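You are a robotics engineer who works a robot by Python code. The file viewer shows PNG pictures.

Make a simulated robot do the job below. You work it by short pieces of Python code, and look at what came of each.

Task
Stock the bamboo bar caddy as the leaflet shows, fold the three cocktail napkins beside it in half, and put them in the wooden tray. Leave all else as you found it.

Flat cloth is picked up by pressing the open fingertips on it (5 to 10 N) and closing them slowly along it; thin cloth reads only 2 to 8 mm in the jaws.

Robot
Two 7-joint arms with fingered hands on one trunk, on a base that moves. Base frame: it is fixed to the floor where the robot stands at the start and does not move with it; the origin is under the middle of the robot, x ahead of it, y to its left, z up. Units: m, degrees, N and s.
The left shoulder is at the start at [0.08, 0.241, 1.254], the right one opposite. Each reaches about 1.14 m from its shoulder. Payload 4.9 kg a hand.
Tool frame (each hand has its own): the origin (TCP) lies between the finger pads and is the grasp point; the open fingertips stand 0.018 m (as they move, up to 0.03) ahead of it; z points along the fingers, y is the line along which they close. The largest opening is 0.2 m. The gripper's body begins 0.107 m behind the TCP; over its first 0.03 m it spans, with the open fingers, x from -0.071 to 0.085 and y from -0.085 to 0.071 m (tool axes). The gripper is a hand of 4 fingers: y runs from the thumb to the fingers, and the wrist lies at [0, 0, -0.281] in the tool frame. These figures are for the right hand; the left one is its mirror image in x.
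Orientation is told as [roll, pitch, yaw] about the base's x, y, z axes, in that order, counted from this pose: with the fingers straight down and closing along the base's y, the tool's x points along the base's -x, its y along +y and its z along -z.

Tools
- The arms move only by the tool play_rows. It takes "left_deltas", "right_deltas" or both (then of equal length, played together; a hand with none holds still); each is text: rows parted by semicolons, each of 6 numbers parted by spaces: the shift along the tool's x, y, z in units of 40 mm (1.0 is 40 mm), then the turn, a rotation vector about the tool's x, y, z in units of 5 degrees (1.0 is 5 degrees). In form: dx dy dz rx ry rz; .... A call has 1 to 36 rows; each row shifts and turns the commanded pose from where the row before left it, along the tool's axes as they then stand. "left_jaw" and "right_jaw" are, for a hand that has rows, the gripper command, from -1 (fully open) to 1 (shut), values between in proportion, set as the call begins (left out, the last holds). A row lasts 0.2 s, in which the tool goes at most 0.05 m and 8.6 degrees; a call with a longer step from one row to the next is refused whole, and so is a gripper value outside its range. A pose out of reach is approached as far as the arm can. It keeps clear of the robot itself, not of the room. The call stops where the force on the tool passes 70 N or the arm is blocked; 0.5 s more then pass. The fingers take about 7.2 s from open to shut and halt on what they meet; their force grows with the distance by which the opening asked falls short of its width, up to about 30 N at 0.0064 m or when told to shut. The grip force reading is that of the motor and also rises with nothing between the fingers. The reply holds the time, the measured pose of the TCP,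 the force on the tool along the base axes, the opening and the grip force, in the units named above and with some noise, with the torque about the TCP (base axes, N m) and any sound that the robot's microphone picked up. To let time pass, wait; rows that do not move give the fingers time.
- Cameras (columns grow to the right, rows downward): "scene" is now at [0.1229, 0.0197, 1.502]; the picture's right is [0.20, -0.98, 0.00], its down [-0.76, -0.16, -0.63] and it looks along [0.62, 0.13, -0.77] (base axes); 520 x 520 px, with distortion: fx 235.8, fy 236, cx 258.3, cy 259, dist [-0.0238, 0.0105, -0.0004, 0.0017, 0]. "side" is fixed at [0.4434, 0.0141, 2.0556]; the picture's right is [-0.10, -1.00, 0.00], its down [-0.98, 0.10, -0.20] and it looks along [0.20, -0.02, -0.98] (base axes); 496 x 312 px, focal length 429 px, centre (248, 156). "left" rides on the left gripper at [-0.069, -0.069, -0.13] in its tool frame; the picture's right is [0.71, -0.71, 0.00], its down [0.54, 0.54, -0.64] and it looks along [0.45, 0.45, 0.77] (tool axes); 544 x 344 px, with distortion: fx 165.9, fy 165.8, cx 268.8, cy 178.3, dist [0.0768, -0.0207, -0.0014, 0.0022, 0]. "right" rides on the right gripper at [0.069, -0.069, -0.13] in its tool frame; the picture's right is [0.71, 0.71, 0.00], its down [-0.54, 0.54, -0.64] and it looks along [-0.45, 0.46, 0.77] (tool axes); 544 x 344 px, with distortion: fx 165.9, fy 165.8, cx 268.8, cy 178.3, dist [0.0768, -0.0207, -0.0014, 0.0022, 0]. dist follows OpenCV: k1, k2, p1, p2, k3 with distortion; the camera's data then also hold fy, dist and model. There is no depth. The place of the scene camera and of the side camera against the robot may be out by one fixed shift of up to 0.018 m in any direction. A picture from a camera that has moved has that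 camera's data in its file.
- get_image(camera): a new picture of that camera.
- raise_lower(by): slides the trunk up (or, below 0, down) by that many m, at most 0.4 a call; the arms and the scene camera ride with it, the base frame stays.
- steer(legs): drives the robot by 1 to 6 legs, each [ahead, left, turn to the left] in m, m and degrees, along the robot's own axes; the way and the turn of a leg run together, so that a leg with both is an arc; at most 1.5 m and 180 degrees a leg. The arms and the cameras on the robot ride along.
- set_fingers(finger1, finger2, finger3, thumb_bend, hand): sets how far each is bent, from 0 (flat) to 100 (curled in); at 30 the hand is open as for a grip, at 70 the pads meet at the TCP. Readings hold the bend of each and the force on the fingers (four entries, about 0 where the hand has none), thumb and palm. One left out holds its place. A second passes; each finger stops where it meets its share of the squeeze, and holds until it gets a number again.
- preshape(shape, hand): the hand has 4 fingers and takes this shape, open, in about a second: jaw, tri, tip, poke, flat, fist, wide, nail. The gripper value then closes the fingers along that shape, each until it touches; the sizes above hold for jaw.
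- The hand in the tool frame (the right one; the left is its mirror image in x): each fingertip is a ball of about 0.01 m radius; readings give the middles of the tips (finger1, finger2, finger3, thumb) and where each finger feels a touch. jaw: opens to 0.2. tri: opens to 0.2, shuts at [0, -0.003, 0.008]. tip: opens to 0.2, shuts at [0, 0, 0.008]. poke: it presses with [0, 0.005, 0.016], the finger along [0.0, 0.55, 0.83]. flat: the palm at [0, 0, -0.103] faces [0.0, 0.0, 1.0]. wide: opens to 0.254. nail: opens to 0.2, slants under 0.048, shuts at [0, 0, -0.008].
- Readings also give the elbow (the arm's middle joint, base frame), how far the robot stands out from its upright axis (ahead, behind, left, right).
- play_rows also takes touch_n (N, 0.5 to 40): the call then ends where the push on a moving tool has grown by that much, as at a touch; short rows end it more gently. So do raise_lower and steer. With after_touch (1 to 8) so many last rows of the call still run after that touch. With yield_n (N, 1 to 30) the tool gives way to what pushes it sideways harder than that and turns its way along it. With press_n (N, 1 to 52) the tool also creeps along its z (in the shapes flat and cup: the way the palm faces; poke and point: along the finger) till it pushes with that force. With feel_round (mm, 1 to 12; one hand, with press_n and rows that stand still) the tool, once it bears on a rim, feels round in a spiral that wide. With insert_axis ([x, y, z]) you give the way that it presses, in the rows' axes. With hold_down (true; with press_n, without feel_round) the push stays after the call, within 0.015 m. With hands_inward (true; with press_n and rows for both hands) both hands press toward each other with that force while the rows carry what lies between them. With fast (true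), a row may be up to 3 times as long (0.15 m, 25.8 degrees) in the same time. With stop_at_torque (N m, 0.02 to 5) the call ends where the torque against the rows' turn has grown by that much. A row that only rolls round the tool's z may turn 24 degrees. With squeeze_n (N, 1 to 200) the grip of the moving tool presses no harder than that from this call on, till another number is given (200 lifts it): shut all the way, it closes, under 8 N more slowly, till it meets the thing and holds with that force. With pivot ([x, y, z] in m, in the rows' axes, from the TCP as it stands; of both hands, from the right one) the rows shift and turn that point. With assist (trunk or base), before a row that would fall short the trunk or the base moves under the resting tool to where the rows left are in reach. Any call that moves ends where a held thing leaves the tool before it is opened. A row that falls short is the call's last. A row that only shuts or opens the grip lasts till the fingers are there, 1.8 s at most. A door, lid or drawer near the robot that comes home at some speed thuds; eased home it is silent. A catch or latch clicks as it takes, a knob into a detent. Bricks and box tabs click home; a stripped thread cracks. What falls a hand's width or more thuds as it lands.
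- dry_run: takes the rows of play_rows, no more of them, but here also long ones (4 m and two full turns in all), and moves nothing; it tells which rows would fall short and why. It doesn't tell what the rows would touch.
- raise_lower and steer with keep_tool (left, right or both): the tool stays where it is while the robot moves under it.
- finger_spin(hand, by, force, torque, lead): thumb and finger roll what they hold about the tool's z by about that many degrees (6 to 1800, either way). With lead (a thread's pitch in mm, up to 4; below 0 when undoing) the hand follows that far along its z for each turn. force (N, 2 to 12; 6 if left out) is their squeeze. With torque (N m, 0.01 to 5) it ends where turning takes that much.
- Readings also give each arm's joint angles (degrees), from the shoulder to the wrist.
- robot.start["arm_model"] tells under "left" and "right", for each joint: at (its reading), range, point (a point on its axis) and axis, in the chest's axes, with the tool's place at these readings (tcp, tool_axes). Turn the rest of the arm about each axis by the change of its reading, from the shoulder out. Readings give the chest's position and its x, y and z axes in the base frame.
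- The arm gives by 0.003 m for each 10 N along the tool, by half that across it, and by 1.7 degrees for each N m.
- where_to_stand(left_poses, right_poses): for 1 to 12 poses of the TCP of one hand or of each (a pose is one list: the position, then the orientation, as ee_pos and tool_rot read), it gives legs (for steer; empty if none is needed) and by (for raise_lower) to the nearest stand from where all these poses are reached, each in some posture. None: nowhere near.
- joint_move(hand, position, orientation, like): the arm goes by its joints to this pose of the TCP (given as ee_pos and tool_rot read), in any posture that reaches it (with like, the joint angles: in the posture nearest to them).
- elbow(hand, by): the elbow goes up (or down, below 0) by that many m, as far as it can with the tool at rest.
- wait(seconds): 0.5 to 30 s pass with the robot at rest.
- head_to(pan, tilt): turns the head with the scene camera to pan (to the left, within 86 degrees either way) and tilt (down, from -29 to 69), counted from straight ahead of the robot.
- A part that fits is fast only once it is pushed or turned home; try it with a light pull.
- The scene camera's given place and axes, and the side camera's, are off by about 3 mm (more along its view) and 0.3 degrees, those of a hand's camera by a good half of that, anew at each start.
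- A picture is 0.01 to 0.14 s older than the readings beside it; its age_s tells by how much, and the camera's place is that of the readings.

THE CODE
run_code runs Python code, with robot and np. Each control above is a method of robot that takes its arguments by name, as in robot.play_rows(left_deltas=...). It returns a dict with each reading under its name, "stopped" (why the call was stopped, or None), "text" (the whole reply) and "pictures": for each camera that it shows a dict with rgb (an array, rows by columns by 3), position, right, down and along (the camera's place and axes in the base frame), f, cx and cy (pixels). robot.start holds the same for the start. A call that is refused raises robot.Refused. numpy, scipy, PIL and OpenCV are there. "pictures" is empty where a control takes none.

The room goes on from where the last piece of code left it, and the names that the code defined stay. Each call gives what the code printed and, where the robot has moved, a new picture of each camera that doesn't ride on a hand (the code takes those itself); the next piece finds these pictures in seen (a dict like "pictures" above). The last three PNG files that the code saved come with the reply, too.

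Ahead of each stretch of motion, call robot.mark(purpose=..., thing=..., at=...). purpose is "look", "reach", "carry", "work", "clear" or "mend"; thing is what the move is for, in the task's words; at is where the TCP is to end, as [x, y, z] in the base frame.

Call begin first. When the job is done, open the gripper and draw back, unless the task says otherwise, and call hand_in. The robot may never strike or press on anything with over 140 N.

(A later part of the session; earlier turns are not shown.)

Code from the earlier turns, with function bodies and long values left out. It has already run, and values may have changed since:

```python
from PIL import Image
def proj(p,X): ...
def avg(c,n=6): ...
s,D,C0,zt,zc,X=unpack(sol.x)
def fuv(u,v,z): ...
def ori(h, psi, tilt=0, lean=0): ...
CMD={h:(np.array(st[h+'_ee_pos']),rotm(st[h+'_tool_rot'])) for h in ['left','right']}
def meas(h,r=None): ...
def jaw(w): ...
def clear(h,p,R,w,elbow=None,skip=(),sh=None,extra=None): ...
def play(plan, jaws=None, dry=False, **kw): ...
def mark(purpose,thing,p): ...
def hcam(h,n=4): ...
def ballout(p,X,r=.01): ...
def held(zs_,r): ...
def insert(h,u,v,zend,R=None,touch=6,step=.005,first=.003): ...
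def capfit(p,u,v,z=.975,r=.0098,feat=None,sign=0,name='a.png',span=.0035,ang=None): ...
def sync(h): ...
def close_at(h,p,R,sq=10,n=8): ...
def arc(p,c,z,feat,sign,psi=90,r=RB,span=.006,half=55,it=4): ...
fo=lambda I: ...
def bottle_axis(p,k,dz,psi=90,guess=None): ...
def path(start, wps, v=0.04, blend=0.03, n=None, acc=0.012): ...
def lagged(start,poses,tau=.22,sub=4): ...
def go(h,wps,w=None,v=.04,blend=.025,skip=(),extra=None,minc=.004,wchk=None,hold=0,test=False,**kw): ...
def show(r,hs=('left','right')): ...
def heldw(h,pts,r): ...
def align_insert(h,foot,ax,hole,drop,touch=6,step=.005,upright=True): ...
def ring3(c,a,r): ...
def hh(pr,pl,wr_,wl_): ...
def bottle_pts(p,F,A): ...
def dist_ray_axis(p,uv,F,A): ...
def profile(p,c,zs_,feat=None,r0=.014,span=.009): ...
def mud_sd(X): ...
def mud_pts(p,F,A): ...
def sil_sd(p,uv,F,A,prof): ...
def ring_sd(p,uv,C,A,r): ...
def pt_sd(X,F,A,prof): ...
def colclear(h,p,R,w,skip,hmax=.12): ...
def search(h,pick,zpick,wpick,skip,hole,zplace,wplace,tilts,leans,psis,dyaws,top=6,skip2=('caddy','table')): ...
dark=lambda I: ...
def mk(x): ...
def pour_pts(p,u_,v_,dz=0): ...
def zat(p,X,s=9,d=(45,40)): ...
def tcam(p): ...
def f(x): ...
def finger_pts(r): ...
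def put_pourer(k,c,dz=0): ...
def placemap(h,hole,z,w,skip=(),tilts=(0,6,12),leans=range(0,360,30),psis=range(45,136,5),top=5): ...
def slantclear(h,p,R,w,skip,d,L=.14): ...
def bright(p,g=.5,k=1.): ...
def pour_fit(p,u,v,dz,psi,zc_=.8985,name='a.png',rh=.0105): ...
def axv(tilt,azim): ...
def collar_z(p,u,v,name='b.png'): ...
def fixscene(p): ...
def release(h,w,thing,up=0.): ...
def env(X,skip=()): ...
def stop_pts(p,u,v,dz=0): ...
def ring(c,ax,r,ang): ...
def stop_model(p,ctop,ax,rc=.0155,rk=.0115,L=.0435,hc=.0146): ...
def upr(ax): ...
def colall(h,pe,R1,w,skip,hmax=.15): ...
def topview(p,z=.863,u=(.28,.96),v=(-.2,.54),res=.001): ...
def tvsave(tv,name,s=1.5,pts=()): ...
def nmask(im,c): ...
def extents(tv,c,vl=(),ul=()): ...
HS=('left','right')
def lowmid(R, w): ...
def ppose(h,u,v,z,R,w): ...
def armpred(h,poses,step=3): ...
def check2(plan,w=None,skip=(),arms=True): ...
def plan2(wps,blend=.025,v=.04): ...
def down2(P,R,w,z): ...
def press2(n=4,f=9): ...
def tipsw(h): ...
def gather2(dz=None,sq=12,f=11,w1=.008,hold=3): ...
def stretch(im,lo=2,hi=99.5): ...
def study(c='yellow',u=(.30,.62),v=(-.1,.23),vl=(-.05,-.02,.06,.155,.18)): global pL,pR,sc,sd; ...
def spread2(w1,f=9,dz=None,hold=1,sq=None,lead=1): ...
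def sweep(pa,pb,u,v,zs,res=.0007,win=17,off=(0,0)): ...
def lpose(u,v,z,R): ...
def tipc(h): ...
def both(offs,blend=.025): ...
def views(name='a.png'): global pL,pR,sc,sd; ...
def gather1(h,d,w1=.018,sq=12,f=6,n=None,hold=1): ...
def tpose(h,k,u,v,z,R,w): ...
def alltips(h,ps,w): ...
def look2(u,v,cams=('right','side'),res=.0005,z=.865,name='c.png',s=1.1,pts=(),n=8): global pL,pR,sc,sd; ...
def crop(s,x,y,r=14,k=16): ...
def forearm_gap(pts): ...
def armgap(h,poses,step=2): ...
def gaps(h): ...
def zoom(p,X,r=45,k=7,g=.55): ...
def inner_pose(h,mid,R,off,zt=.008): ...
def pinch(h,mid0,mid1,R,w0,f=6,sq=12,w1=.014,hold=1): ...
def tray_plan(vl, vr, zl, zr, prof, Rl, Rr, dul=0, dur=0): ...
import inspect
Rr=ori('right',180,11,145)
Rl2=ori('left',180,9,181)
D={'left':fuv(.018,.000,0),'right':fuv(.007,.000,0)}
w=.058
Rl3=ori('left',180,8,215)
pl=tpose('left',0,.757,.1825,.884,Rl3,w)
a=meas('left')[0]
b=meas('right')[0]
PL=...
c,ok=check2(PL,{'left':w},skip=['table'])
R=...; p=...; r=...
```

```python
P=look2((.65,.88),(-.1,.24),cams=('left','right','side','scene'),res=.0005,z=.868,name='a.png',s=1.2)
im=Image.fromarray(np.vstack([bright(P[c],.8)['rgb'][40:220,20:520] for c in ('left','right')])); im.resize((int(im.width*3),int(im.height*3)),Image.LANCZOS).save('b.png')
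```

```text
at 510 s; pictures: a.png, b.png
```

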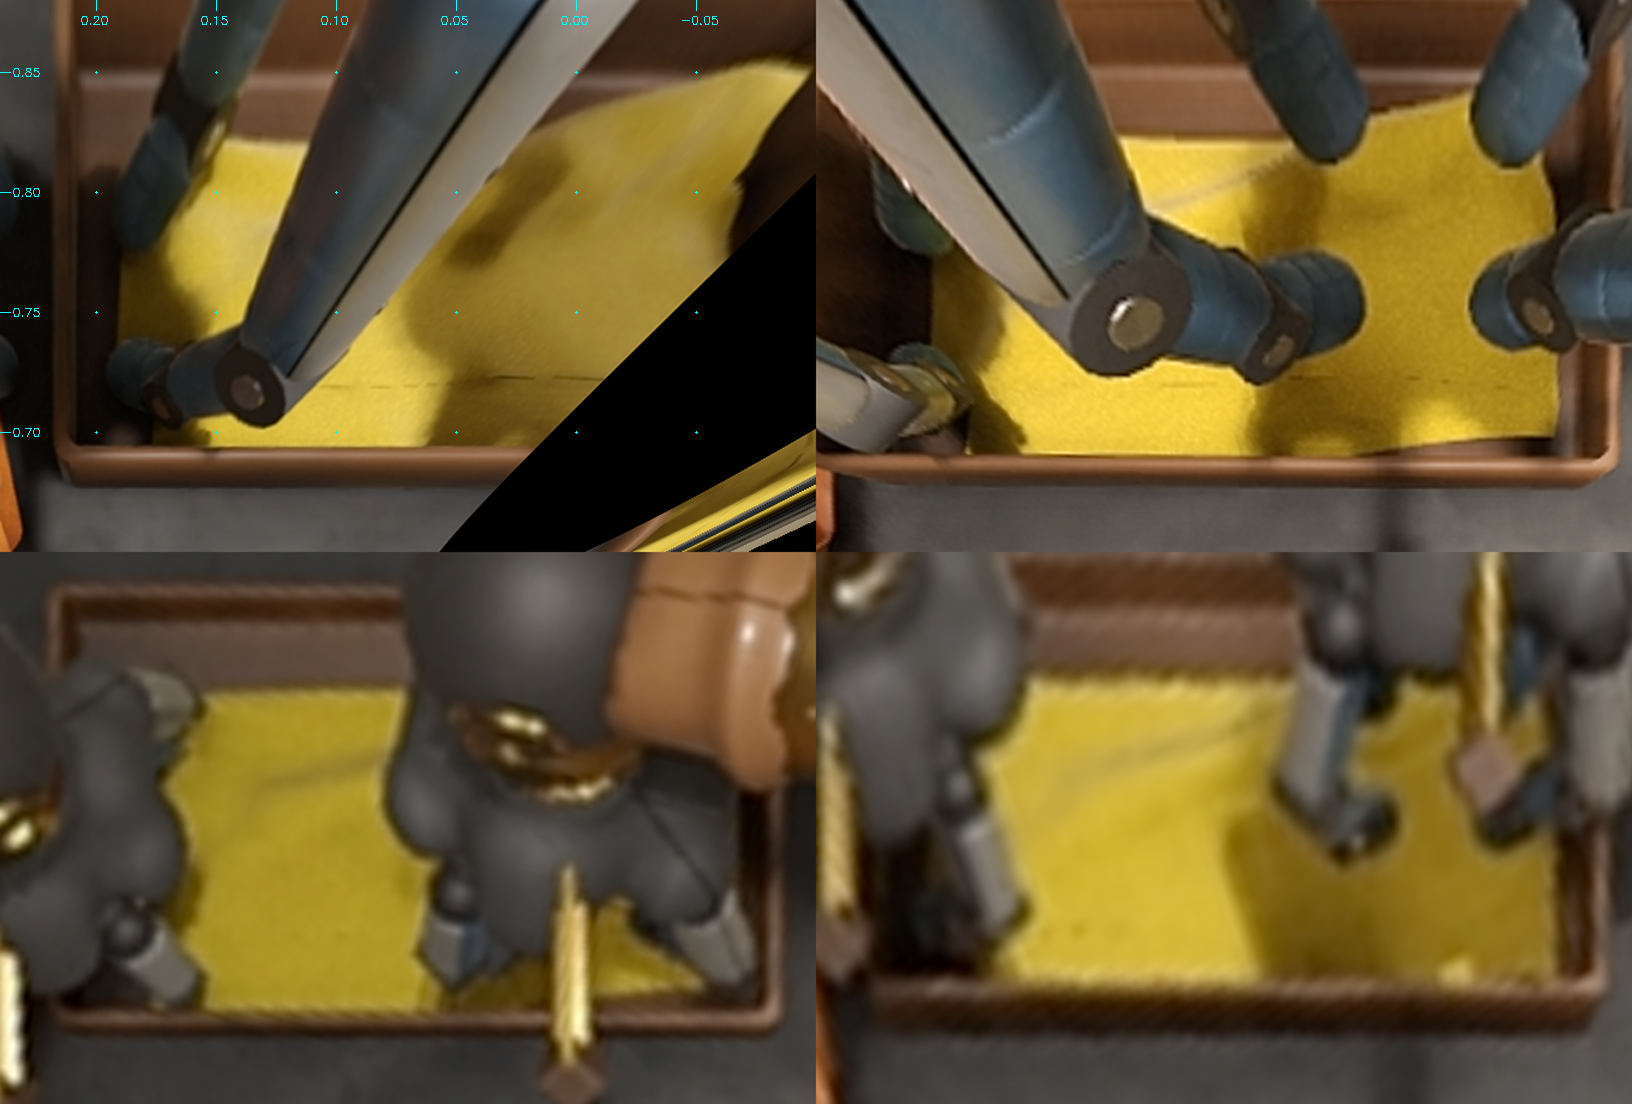

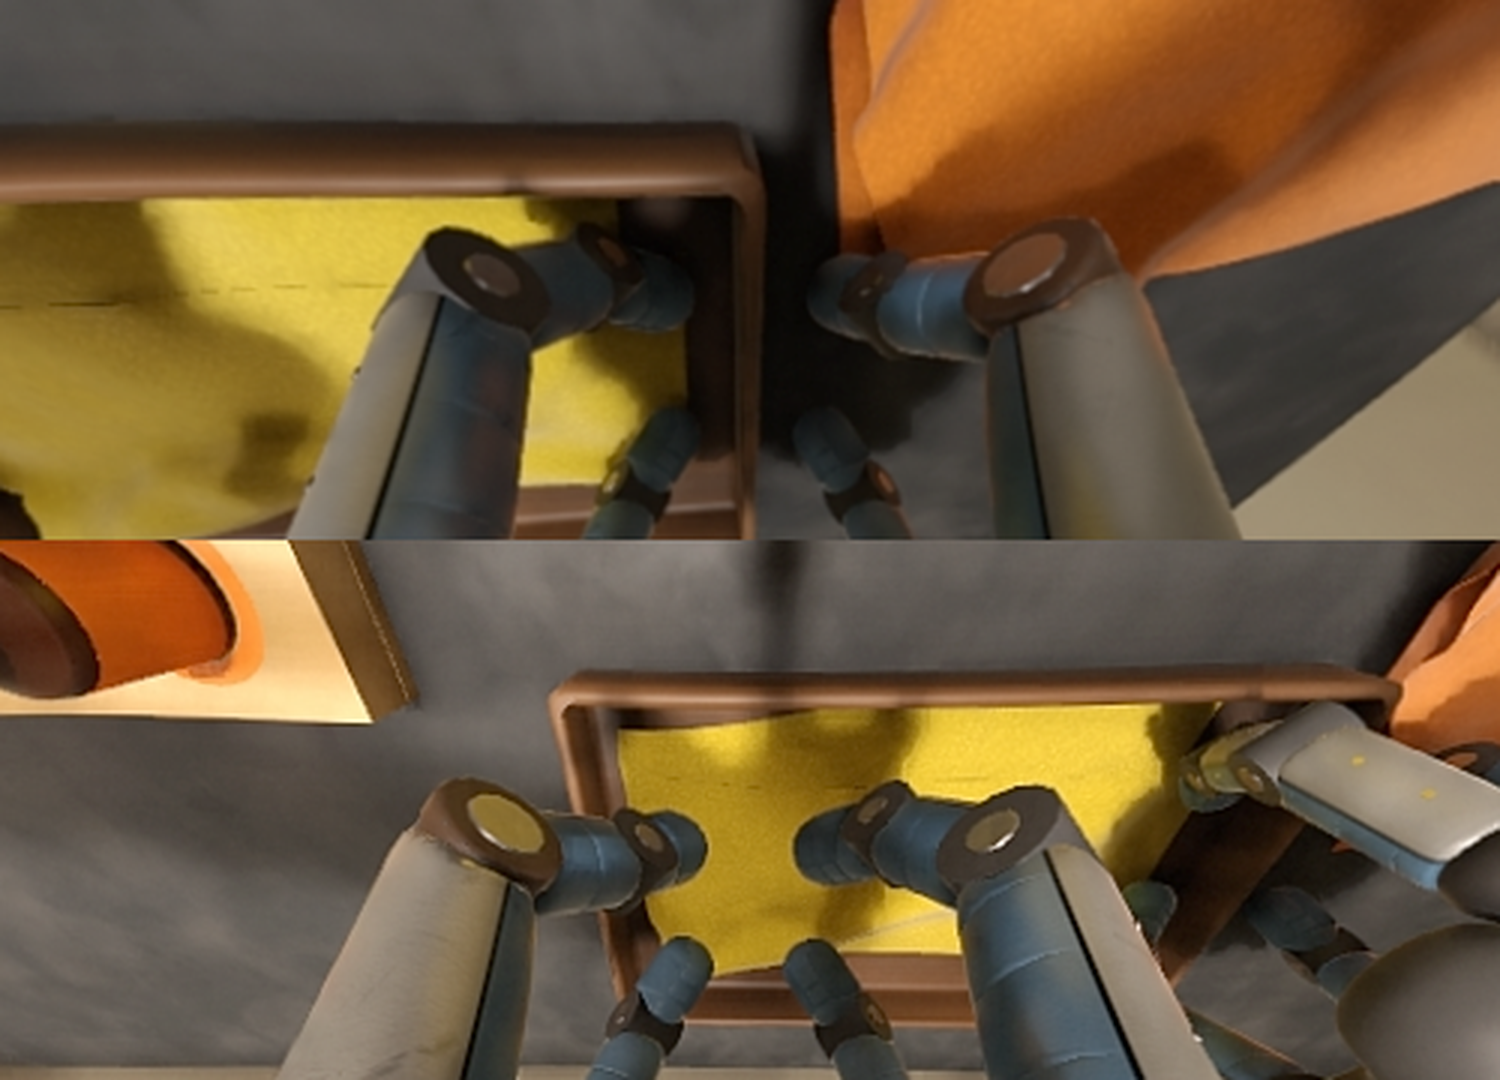

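```python
for h in HS: sync(h)
a=meas('left')[0]; b=meas('right')[0]
RL0=ori('left',180,0,0); RO0=ori('right',180,0,0)
PL=plan2({'left':[(a+fuv(.003,0,.06),Rl3,.02),(fuv(.66,.36,.975),RL0,.042),(fuv(.565,.452,.94),RL0,.035)],'right':[(b+fuv(-.01,0,.015),RO0,.008),(fuv(.63,.11,.985),RO0,.04),(fuv(.56,.205,.955),RO0,.035)]},blend=.04)
c,ok=check2(PL,{'left':.042,'right':.044},skip=['table']); g=armgap('right',PL['right'])
```

```text
left 13 rows [('tray', 4), ('wall', 149), ('caddy', 288), ('orange', 317)] (array([  61.,   63., -106.,  104.,   60.,  -82.,  -12.]), array([0.205, 0.644, 1.296]), [('tray', 1), ('wall', 152), ('lwall', 201)])
right 13 rows [('tray', 55), ('orange_c', 111), ('caddy', 116), ('orange_s', 119)] (array([  21.,   66., -105.,  103.,   63.,  -82.,   56.]), array([ 0.604, -0.2  ,  1.314]), [('tray', 59), ('orange_c', 113), ('caddy', 121)])
hand-hand 78
every row is in reach
forearm-card gap [203.0, 205.0, 203.0, 191.0, 180.0, 166.0, 159.0, 159.0] elbow [ 0.604 -0.2    1.314] q [  21.   66. -105.  103.   63.  -82.   56.]
at 510 s; pictures: scene, side
```

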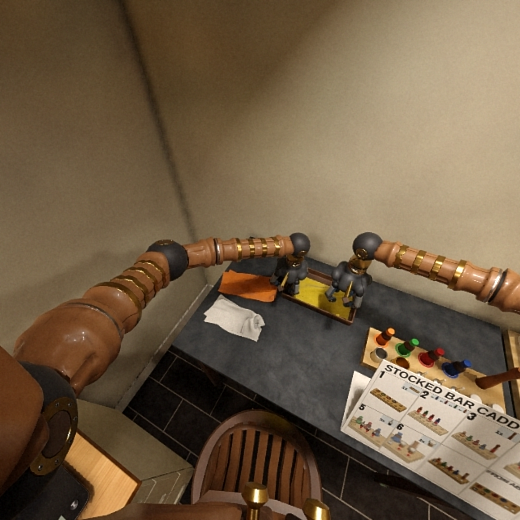

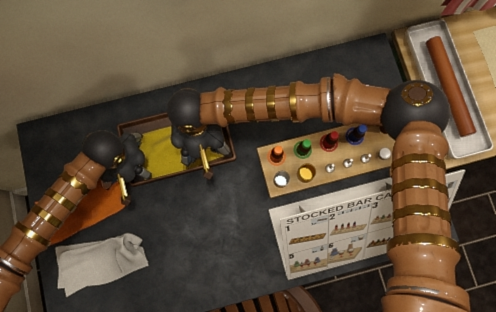

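```python
c,ok=check2(PL,{'right':.044},skip=['table'],arms=False)
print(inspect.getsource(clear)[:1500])
if ok and g>.02 and c>.002:
    mark('reach','white napkin',fuv(.565,.452,.94))
    r=play(PL); show(r)
    P=look2((.42,.66),(.17,.52),cams=('left','right'),res=.0004,z=.864,name='a.png',s=1.0)
    im=Image.fromarray(np.vstack([bright(P[c],.8)['rgb'][20:240,20:520] for c in ('left','right')])); im.resize((int(im.width*3),int(im.height*3)),Image.LANCZOS).save('b.png')
    P3=look2((.66,.88),(-.1,.24),cams=('side','scene'),res=.0005,z=.868,name='c.png',s=1.0)
```

```text
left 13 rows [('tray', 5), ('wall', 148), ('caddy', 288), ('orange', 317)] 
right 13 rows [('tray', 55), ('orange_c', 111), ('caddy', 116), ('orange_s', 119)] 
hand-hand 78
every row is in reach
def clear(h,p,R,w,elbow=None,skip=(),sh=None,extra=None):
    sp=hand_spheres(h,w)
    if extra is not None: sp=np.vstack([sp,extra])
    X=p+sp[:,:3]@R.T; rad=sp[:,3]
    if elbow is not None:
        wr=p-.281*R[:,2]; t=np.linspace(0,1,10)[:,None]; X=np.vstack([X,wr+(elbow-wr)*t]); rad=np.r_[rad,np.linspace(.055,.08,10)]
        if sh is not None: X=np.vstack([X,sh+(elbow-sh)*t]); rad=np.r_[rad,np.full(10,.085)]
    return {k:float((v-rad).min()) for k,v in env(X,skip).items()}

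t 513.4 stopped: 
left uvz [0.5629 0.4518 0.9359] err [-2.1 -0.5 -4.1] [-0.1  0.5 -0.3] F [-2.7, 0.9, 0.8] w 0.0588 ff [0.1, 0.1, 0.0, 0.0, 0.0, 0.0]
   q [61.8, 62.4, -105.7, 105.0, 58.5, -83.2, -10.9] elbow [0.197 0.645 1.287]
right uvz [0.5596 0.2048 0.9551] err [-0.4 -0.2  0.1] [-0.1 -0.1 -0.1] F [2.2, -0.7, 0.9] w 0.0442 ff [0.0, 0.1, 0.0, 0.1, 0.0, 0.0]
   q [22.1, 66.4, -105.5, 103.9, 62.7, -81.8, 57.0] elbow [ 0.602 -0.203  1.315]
at 513 s; pictures: scene, side, a.png, b.png, c.png
```

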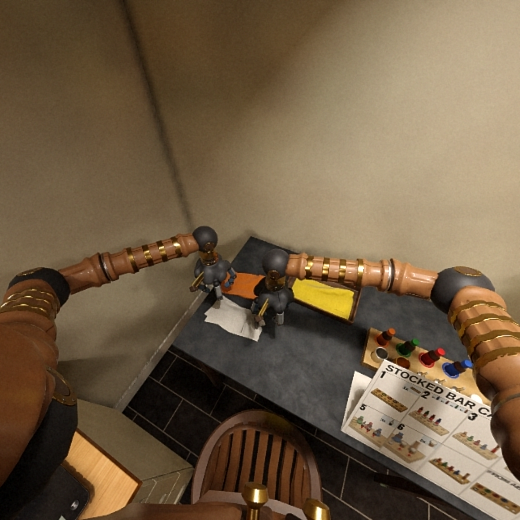

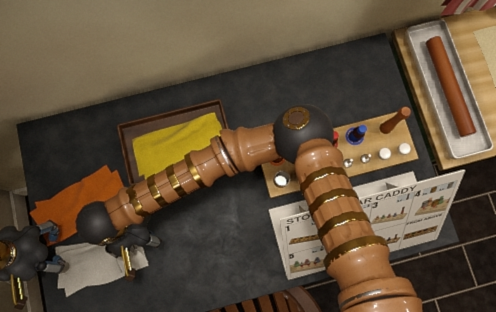

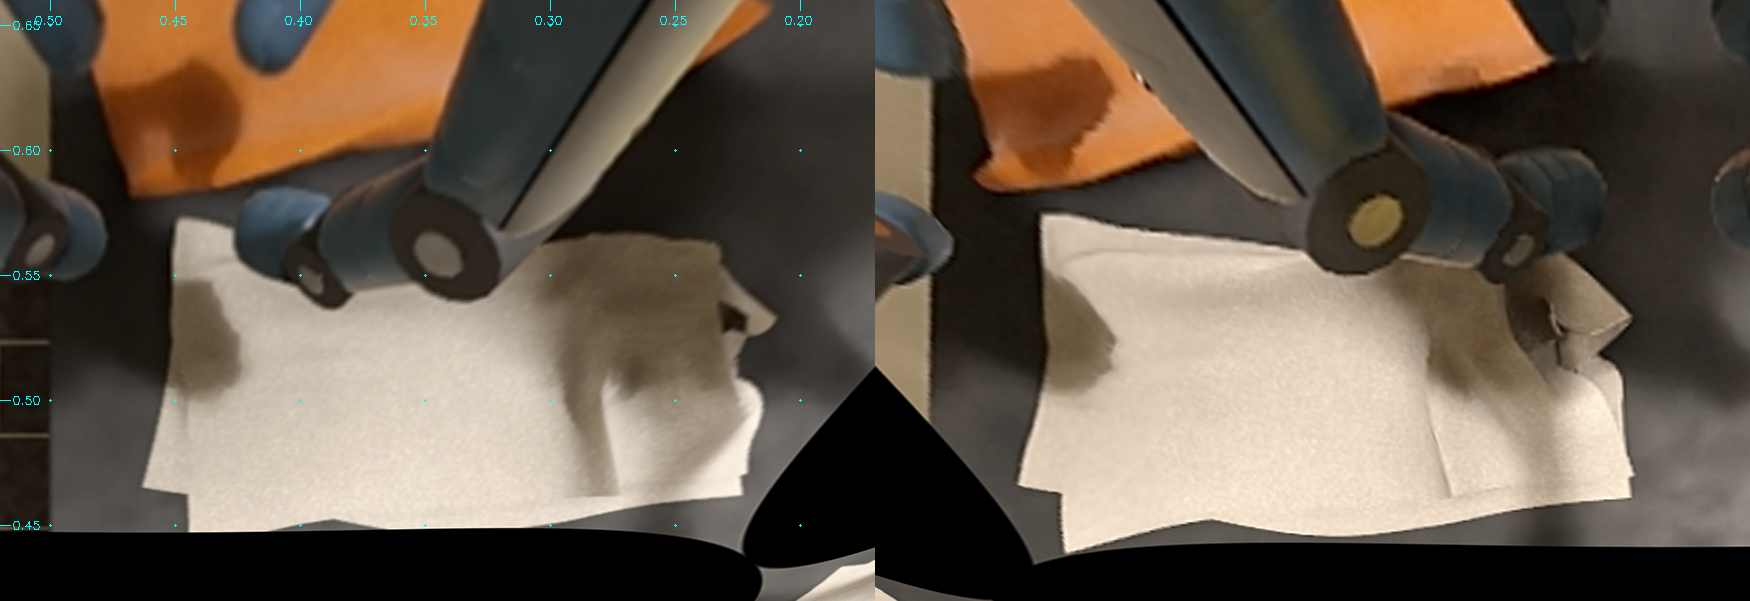

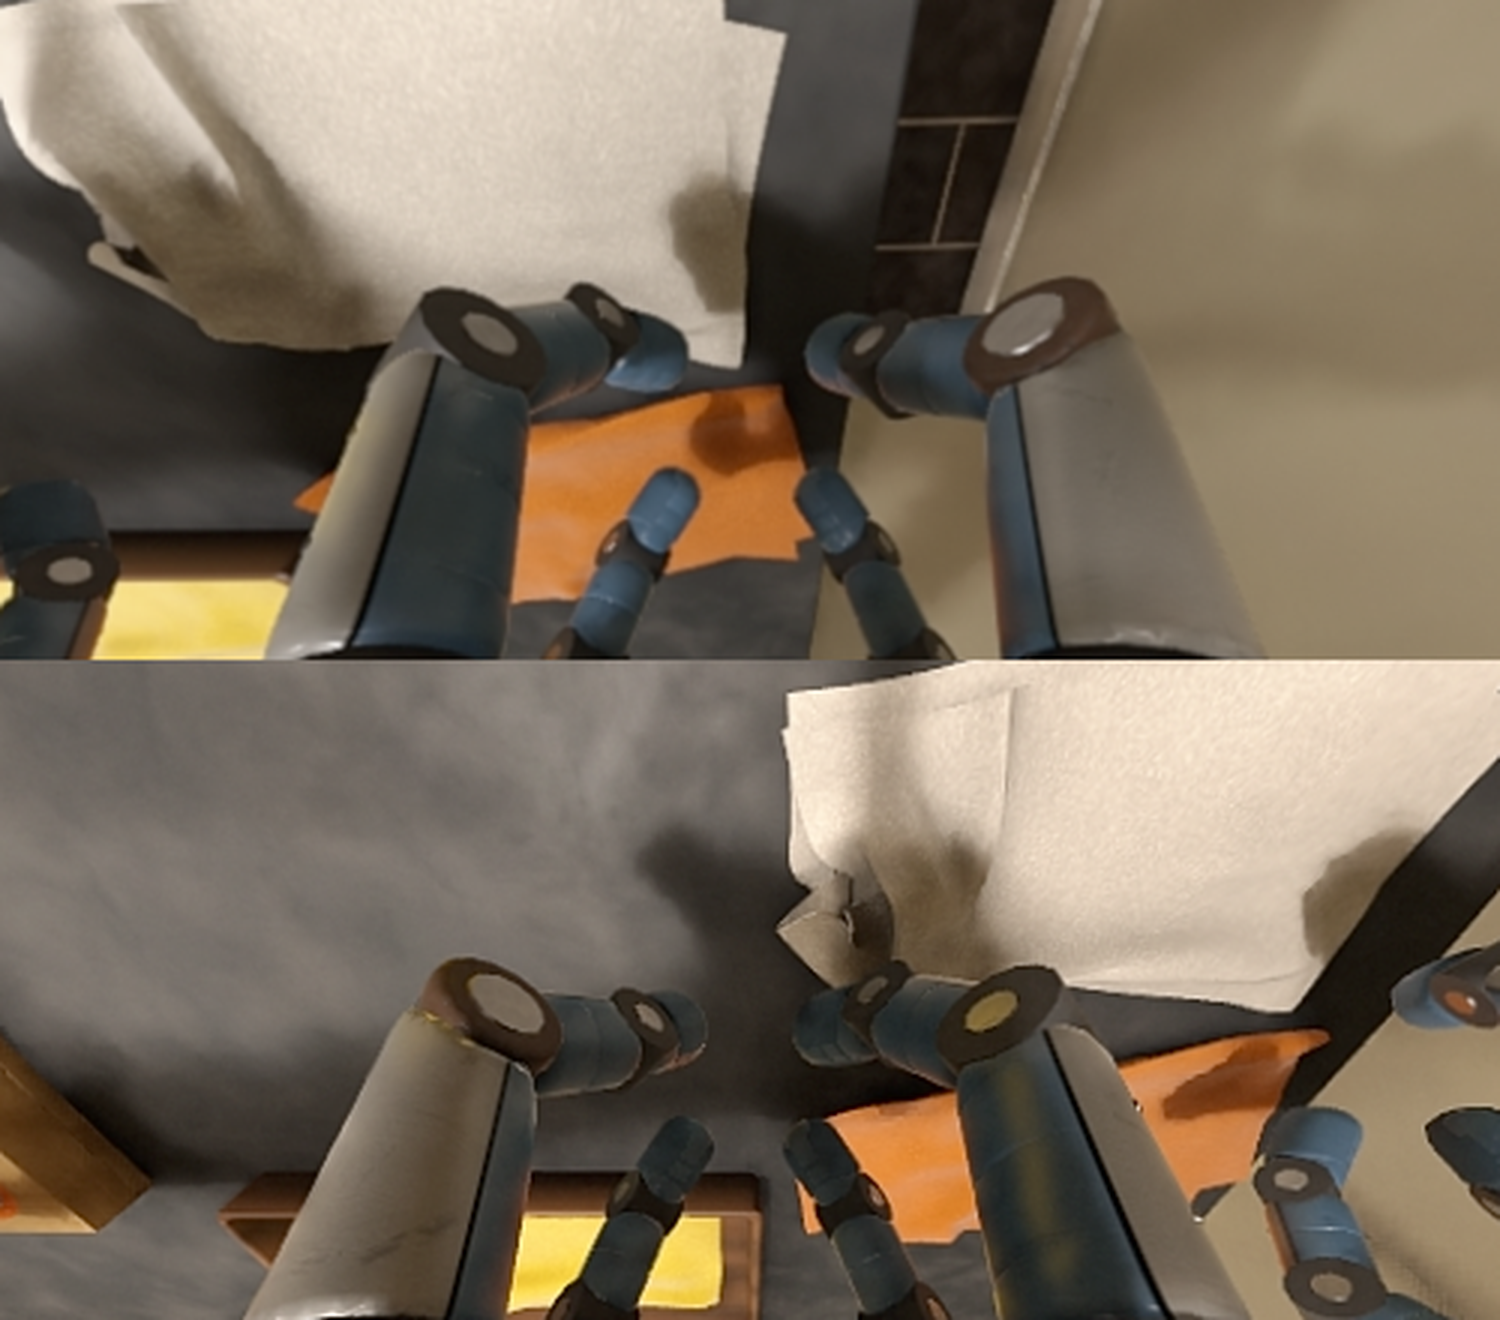

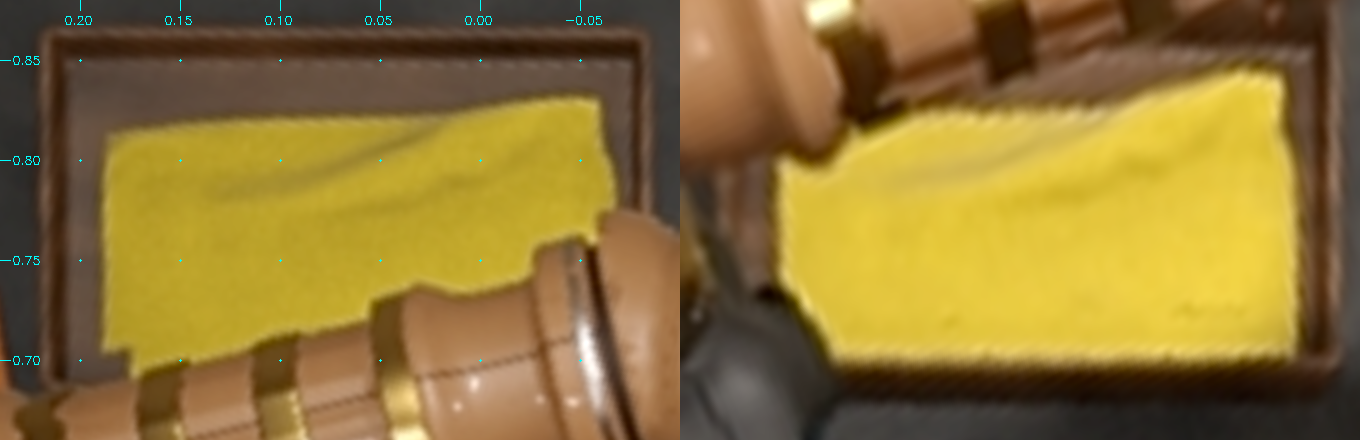

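```python
pR=hcam('right',10); pL=hcam('left',10); sc=avg('scene',10); sd=dict(C0['side'],rgb=avg('side',10)['rgb'])
X=fuv(.53,.24,.872)
def crop(p,X,hw,S_=800,gam=1.0):
    c=np.array(proj(p,X)).ravel(); x0=int(c[0]-hw); y0=int(c[1]-hw)
    a=np.asarray(p['rgb'],float)[max(0,y0):y0+2*hw,max(0,x0):x0+2*hw]
    a=(a-a.min())/(a.max()-a.min()); a=(a**gam*255).astype(np.uint8)
    return Image.fromarray(a).resize((S_,S_),Image.BICUBIC),(x0,y0,S_/(2*hw))
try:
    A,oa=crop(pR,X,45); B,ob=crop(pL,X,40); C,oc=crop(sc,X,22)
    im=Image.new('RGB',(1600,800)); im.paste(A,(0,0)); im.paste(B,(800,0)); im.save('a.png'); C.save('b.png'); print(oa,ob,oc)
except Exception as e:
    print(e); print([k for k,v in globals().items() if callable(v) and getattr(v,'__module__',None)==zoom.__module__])
```

```text
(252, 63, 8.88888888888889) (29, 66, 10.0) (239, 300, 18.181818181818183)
at 513 s; pictures: a.png, b.png
```

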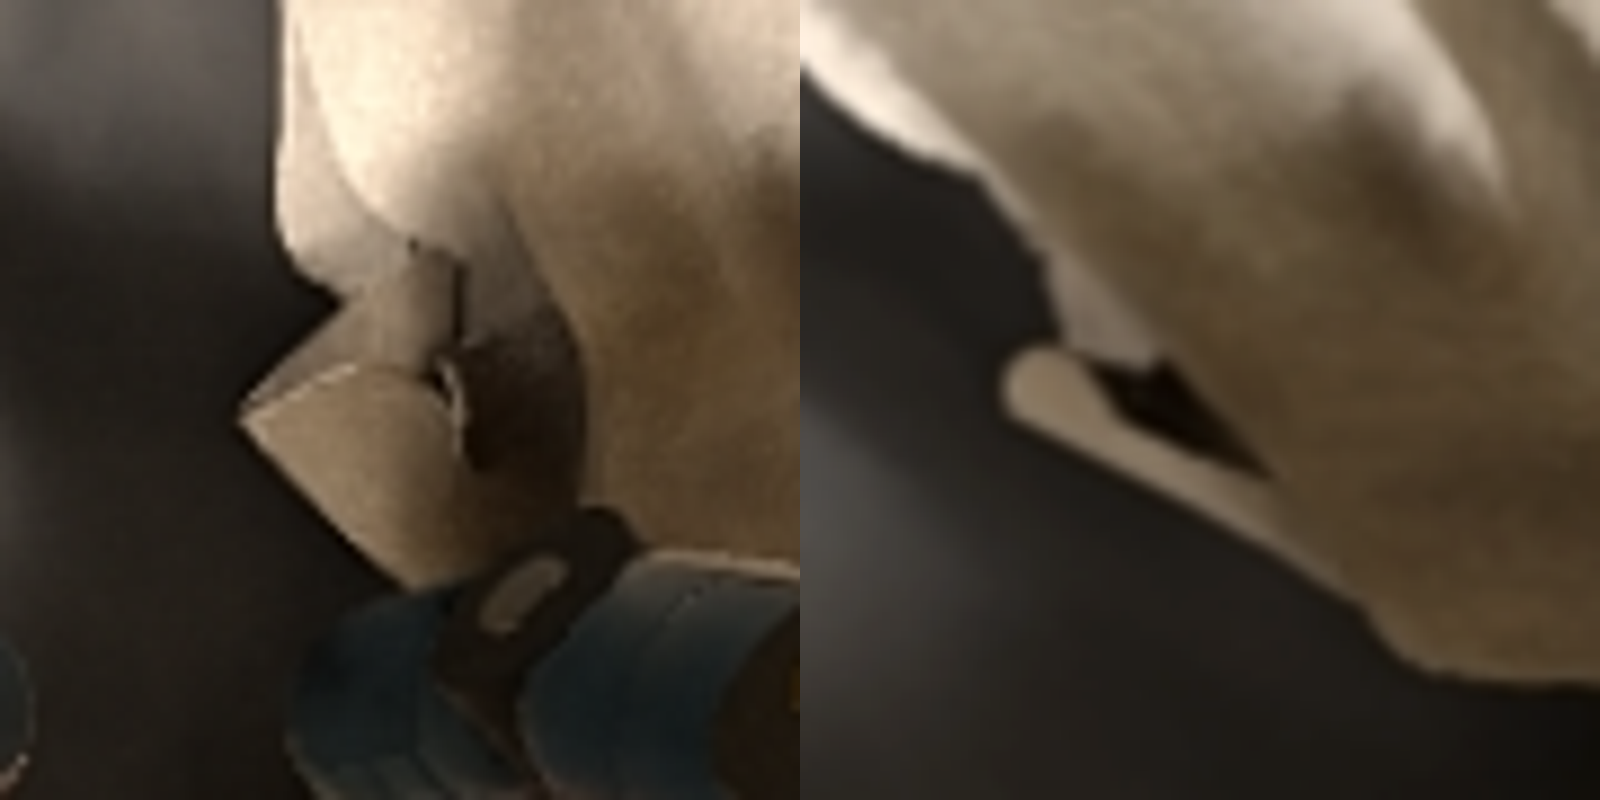

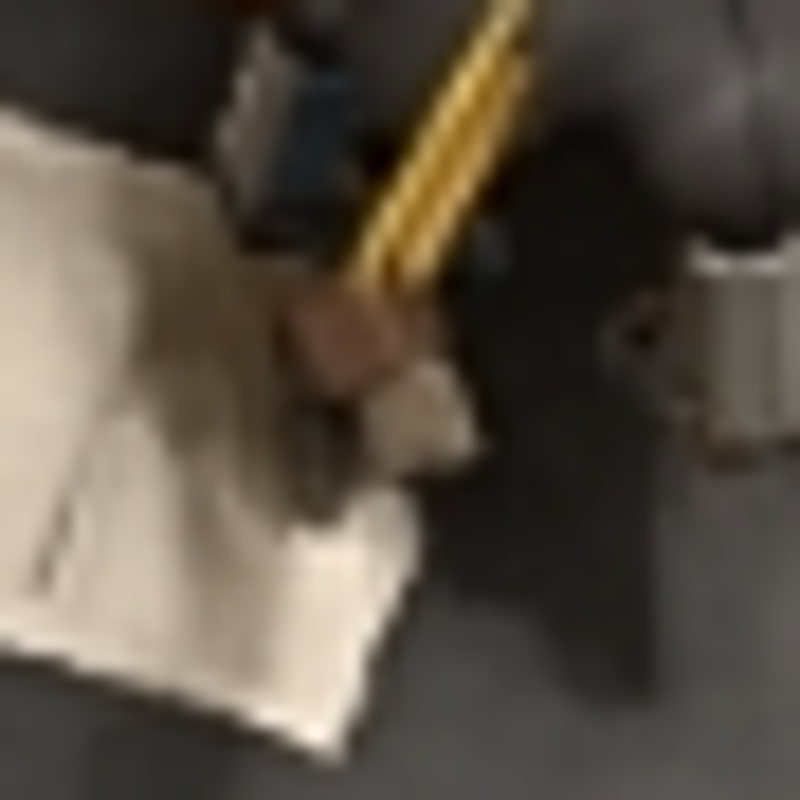

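```python
w0=.042
Rl4=ori('left',180,9,185)
pl=tpose('left',0,.533,.436,.880,Rl4,w0); pr=tpose('right',0,.517,.230,.882,RO0,w0)
print(alltips('left',pl,w0)); print(alltips('right',pr,w0))
PL=plan2({'left':[(pl[0]+fuv(0,0,.025),Rl4,.02),(pl[0],Rl4,.01)],'right':[(pr[0]+fuv(0,0,.03),RO0,.02),(pr[0],RO0,.01)]},blend=.02)
c,ok=check2(PL,{'left':w0,'right':w0},skip=['table']); g=armgap('right',PL['right'])
if ok and g>.02 and c>.01:
    mark('reach','white napkin',pl[0])
    r=play(PL,{'left':jaw(w0),'right':jaw(w0)}); show(r)
    for h in HS: gaps(h)
    P=look2((.42,.66),(.17,.52),cams=('left','right'),res=.0004,z=.864,name='a.png',s=1.0)
    im=Image.fromarray(np.vstack([bright(P[c],.8)['rgb'][60:240,120:420] for c in ('left','right')])); im.resize((int(im.width*4),int(im.height*4)),Image.LANCZOS).save('b.png')
```

```text
[[0.533  0.436  0.88  ]
 [0.5763 0.436  0.8868]
 [0.5763 0.4798 0.8874]
 [0.533  0.4798 0.8806]]
[[0.517  0.23   0.882 ]
 [0.5608 0.23   0.882 ]
 [0.5608 0.1862 0.882 ]
 [0.517  0.1862 0.882 ]]
left 6 rows [('tray', 203), ('wall', 324), ('lwall', 403), ('card', 525)] (array([  68.,   59., -112.,  107.,   48.,  -74.,  -11.]), array([0.151, 0.641, 1.26 ]), [('lwall', 199), ('tray', 205), ('wall', 331)])
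right 6 rows [('tray', 84), ('card', 281), ('easel', 288), ('caddy', 293)] (array([  20.,   62., -109.,   99.,   58.,  -78.,   57.]), array([ 0.586, -0.189,  1.281]), [('tray', 84), ('card', 90), ('orange_c', 215)])
hand-hand 105
every row is in reach
forearm-card gap [150.0, 131.0, 121.0, 116.0] elbow [ 0.586 -0.189  1.281] q [  20.   62. -109.   99.   58.  -78.   57.]
t 515.0 stopped: 
left uvz [0.5534 0.4586 0.8915] err [-0.1  0.8 -0.1] [ 0.2 -0.4  0.2] F [0.2, 1.3, -1.5] w 0.0416 ff [0.1, 0.0, 0.0, 0.0, 0.0, 0.0]
   q [68.7, 58.9, -111.9, 107.2, 48.0, -74.2, -11.6] elbow [0.149 0.641 1.26 ]
right uvz [0.5393 0.208  0.8896] err [ 0.4  0.  -0.4] [-0.  -0.2 -0.1] F [1.9, -2.5, 1.0] w 0.0416 ff [0.0, 0.0, 0.0, 0.0, 0.0, 0.0]
   q [20.7, 61.9, -109.4, 99.6, 58.0, -77.8, 57.3] elbow [ 0.585 -0.192  1.281]
left [[0.5331, 0.4374, 0.881], [0.5762, 0.4366, 0.8859], [0.5767, 0.4805, 0.8866], [0.533, 0.4798, 0.88]] [43.4, 43.8, 44.3, 42.4, 61.5, 61.4]
right [[0.5189, 0.2295, 0.8813], [0.561, 0.2298, 0.8824], [0.5607, 0.1866, 0.8814], [0.5177, 0.1854, 0.8826]] [42.2, 43.1, 43.0, 44.2, 59.9, 62.0]
at 515 s; pictures: scene, side, a.png, b.png
```

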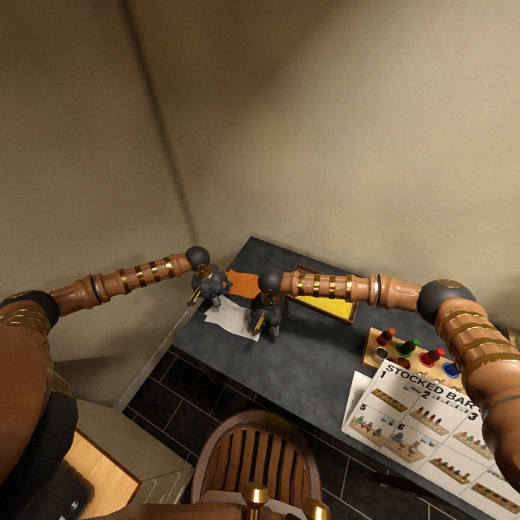

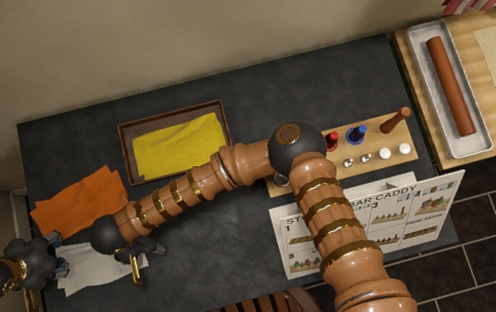

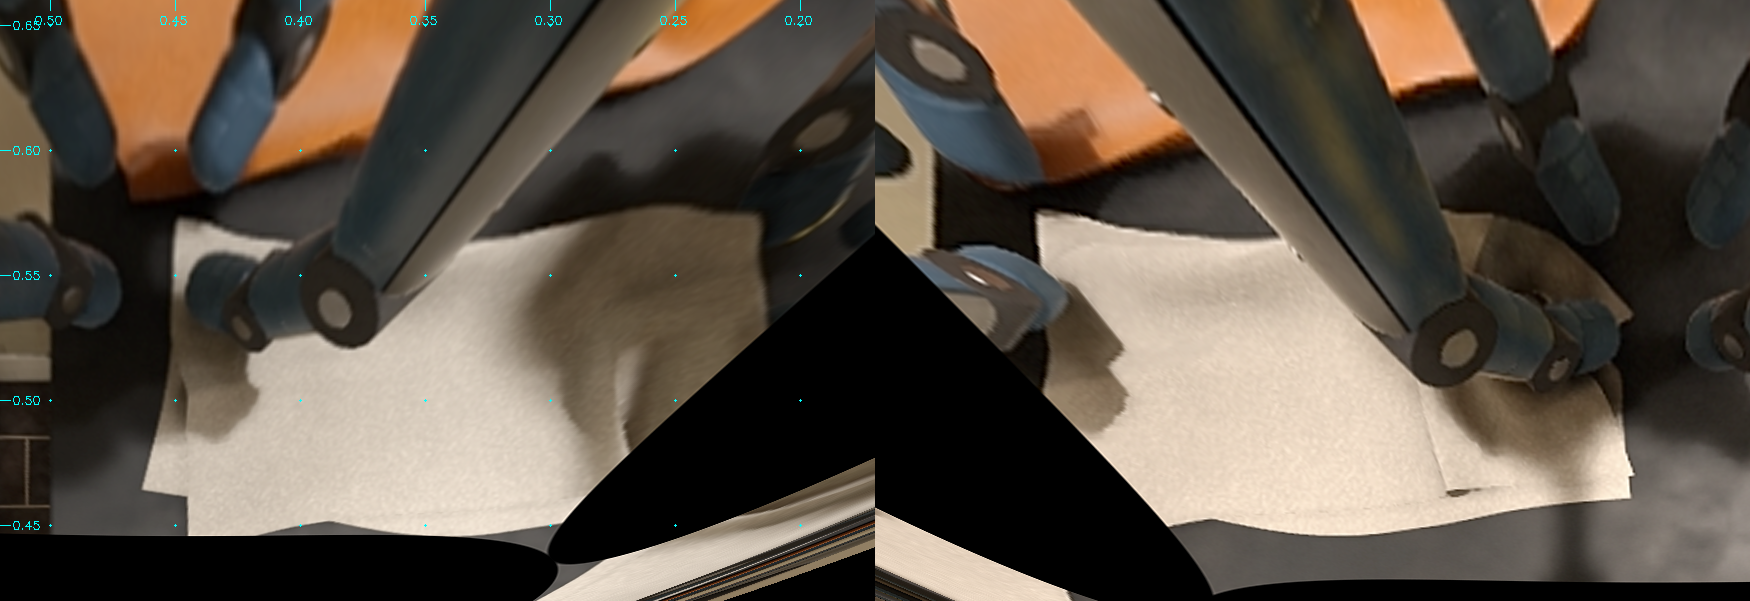

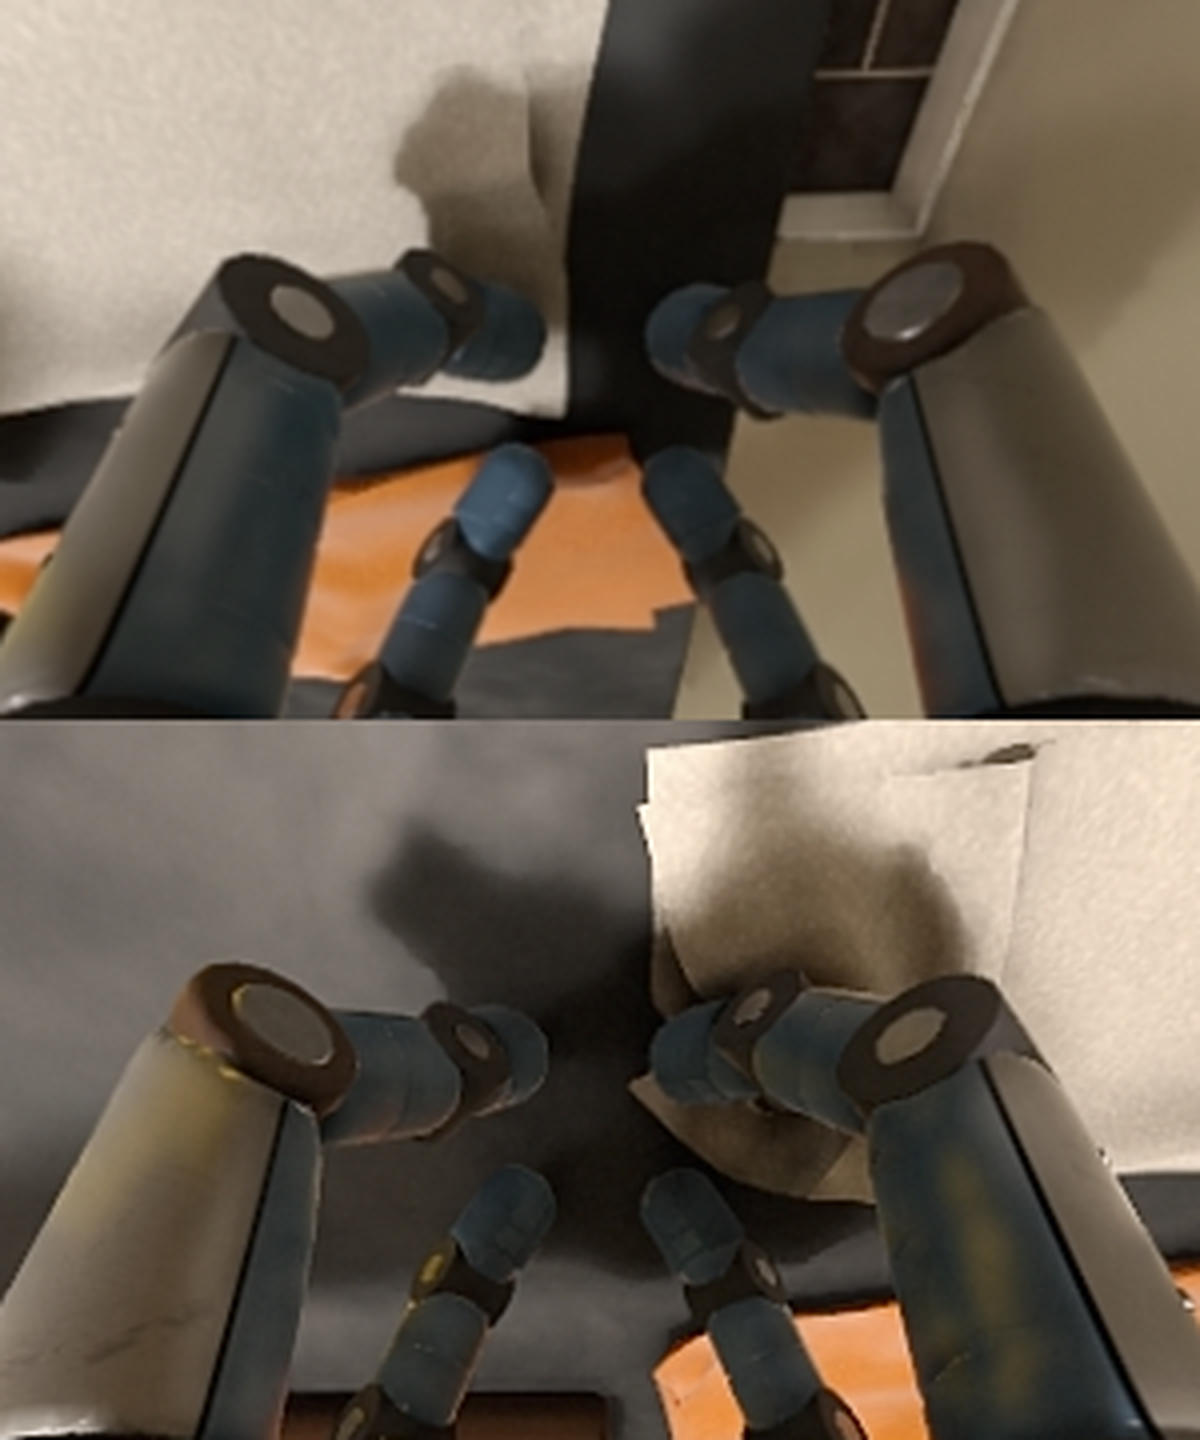

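```python
for h in HS: sync(h)
mark('work','white napkin',CMD['left'][0]+fuv(-.02,0,-.012))
dz={'left':-.0085,'right':-.0105}
r=play({h:[(CMD[h][0]+[0,0,dz[h]*s],CMD[h][1]) for s in (.45,.8,1,1)] for h in HS},press_n=6); show(r)
for h in HS: gaps(h)
```

```text
t 516.3 stopped: 
left uvz [0.5537 0.4575 0.8822] err [0. 0. 0.] [0. 0. 0.] F [-0.1, -0.2, 7.9] w 0.0432 ff [0.1, 0.0, 0.0, 0.0, 2.8, 0.0]
   q [68.3, 58.4, -112.3, 105.9, 47.7, -73.7, -12.1] elbow [0.15  0.638 1.256]
right uvz [0.5391 0.2087 0.8806] err [0. 0. 0.] [0. 0. 0.] F [-0.1, -0.8, 1.4] w 0.0416 ff [0.0, 0.0, 0.1, 0.0, 0.1, 0.0]
   q [20.5, 61.2, -109.7, 98.4, 57.5, -77.1, 56.8] elbow [ 0.582 -0.191  1.276]
left [[0.5339, 0.4366, 0.8726], [0.5764, 0.4355, 0.8765], [0.5769, 0.4794, 0.8772], [0.5335, 0.4802, 0.8712]] [42.6, 43.8, 43.8, 43.6, 60.8, 62.1]
right [[0.5187, 0.2302, 0.8723], [0.5608, 0.2304, 0.8735], [0.5605, 0.1873, 0.8724], [0.5175, 0.1861, 0.8735]] [42.2, 43.1, 43.0, 44.2, 59.9, 62.0]
at 516 s; pictures: scene, side
```

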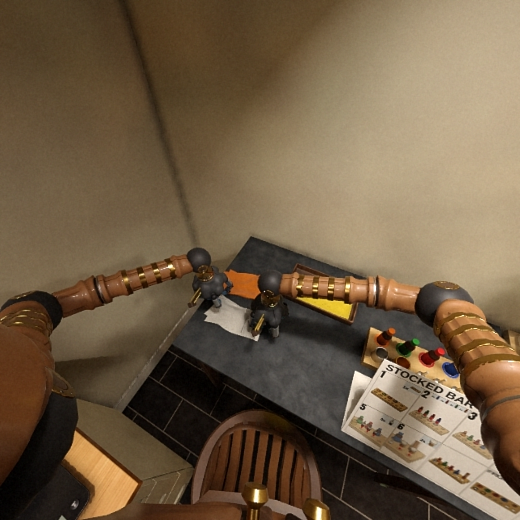

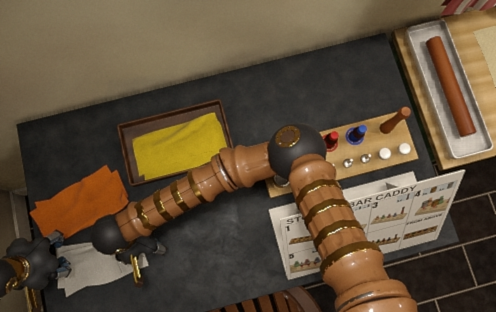

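```python
for h in HS: sync(h)
p0,R0_=CMD['left']; t0=tpose('left',0,.533,.436,.8722,Rl4,w0); e=p0-t0[0]; print(e)
L=[]
for s,k in ((.12,0),(.35,0),(.6,.2),(.82,.55),(.96,.85),(1,1),(1,1)):
    R=ori('left',180,9*(1-k),185); p,_=tpose('left',0,.533-.021*s,.436,.8722,R,w0); L.append((p+e+[0,0,-.001],R))
r=play({'left':L,'right':[(CMD['right'][0]+[0,0,-.0015],RO0)]*len(L)},press_n=7); show(r)
for h in HS: gaps(h)
P=look2((.42,.66),(.17,.52),cams=('left','right'),res=.0004,z=.864,name='a.png',s=1.0)
im=Image.fromarray(np.vstack([bright(P[c],.8)['rgb'][60:240,120:420] for c in ('left','right')])); im.resize((int(im.width*4),int(im.height*4)),Image.LANCZOS).save('b.png')
```

```text
[ 0.0003 -0.0002 -0.0016]
t 518.2 stopped: 
left uvz [0.5353 0.4583 0.8804] err [0. 0. 0.] [0. 0. 0.] F [1.2, 2.1, 4.3] w 0.0426 ff [0.0, 0.1, 0.0, 0.0, 0.2, 0.1]
   q [65.6, 59.2, -110.8, 103.1, 54.4, -79.0, -13.4] elbow [0.168 0.638 1.262]
right uvz [0.5391 0.2085 0.8801] err [0. 0. 0.] [0. 0. 0.] F [-0.4, -0.9, 5.1] w 0.0432 ff [0.0, 0.0, 0.2, 0.1, 0.5, 0.0]
   q [20.6, 61.1, -109.6, 98.3, 57.7, -77.1, 56.5] elbow [ 0.582 -0.191  1.275]
left [[0.5133, 0.4361, 0.8719], [0.5568, 0.4364, 0.873], [0.5576, 0.4802, 0.8721], [0.5122, 0.4814, 0.8705]] [43.6, 43.8, 45.5, 45.3, 62.5, 63.4]
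right [[0.5186, 0.23, 0.872], [0.5607, 0.2302, 0.8728], [0.5613, 0.1867, 0.8724], [0.5174, 0.1859, 0.8732]] [42.2, 43.5, 43.9, 44.2, 60.8, 62.0]
at 518 s; pictures: scene, side, a.png, b.png
```

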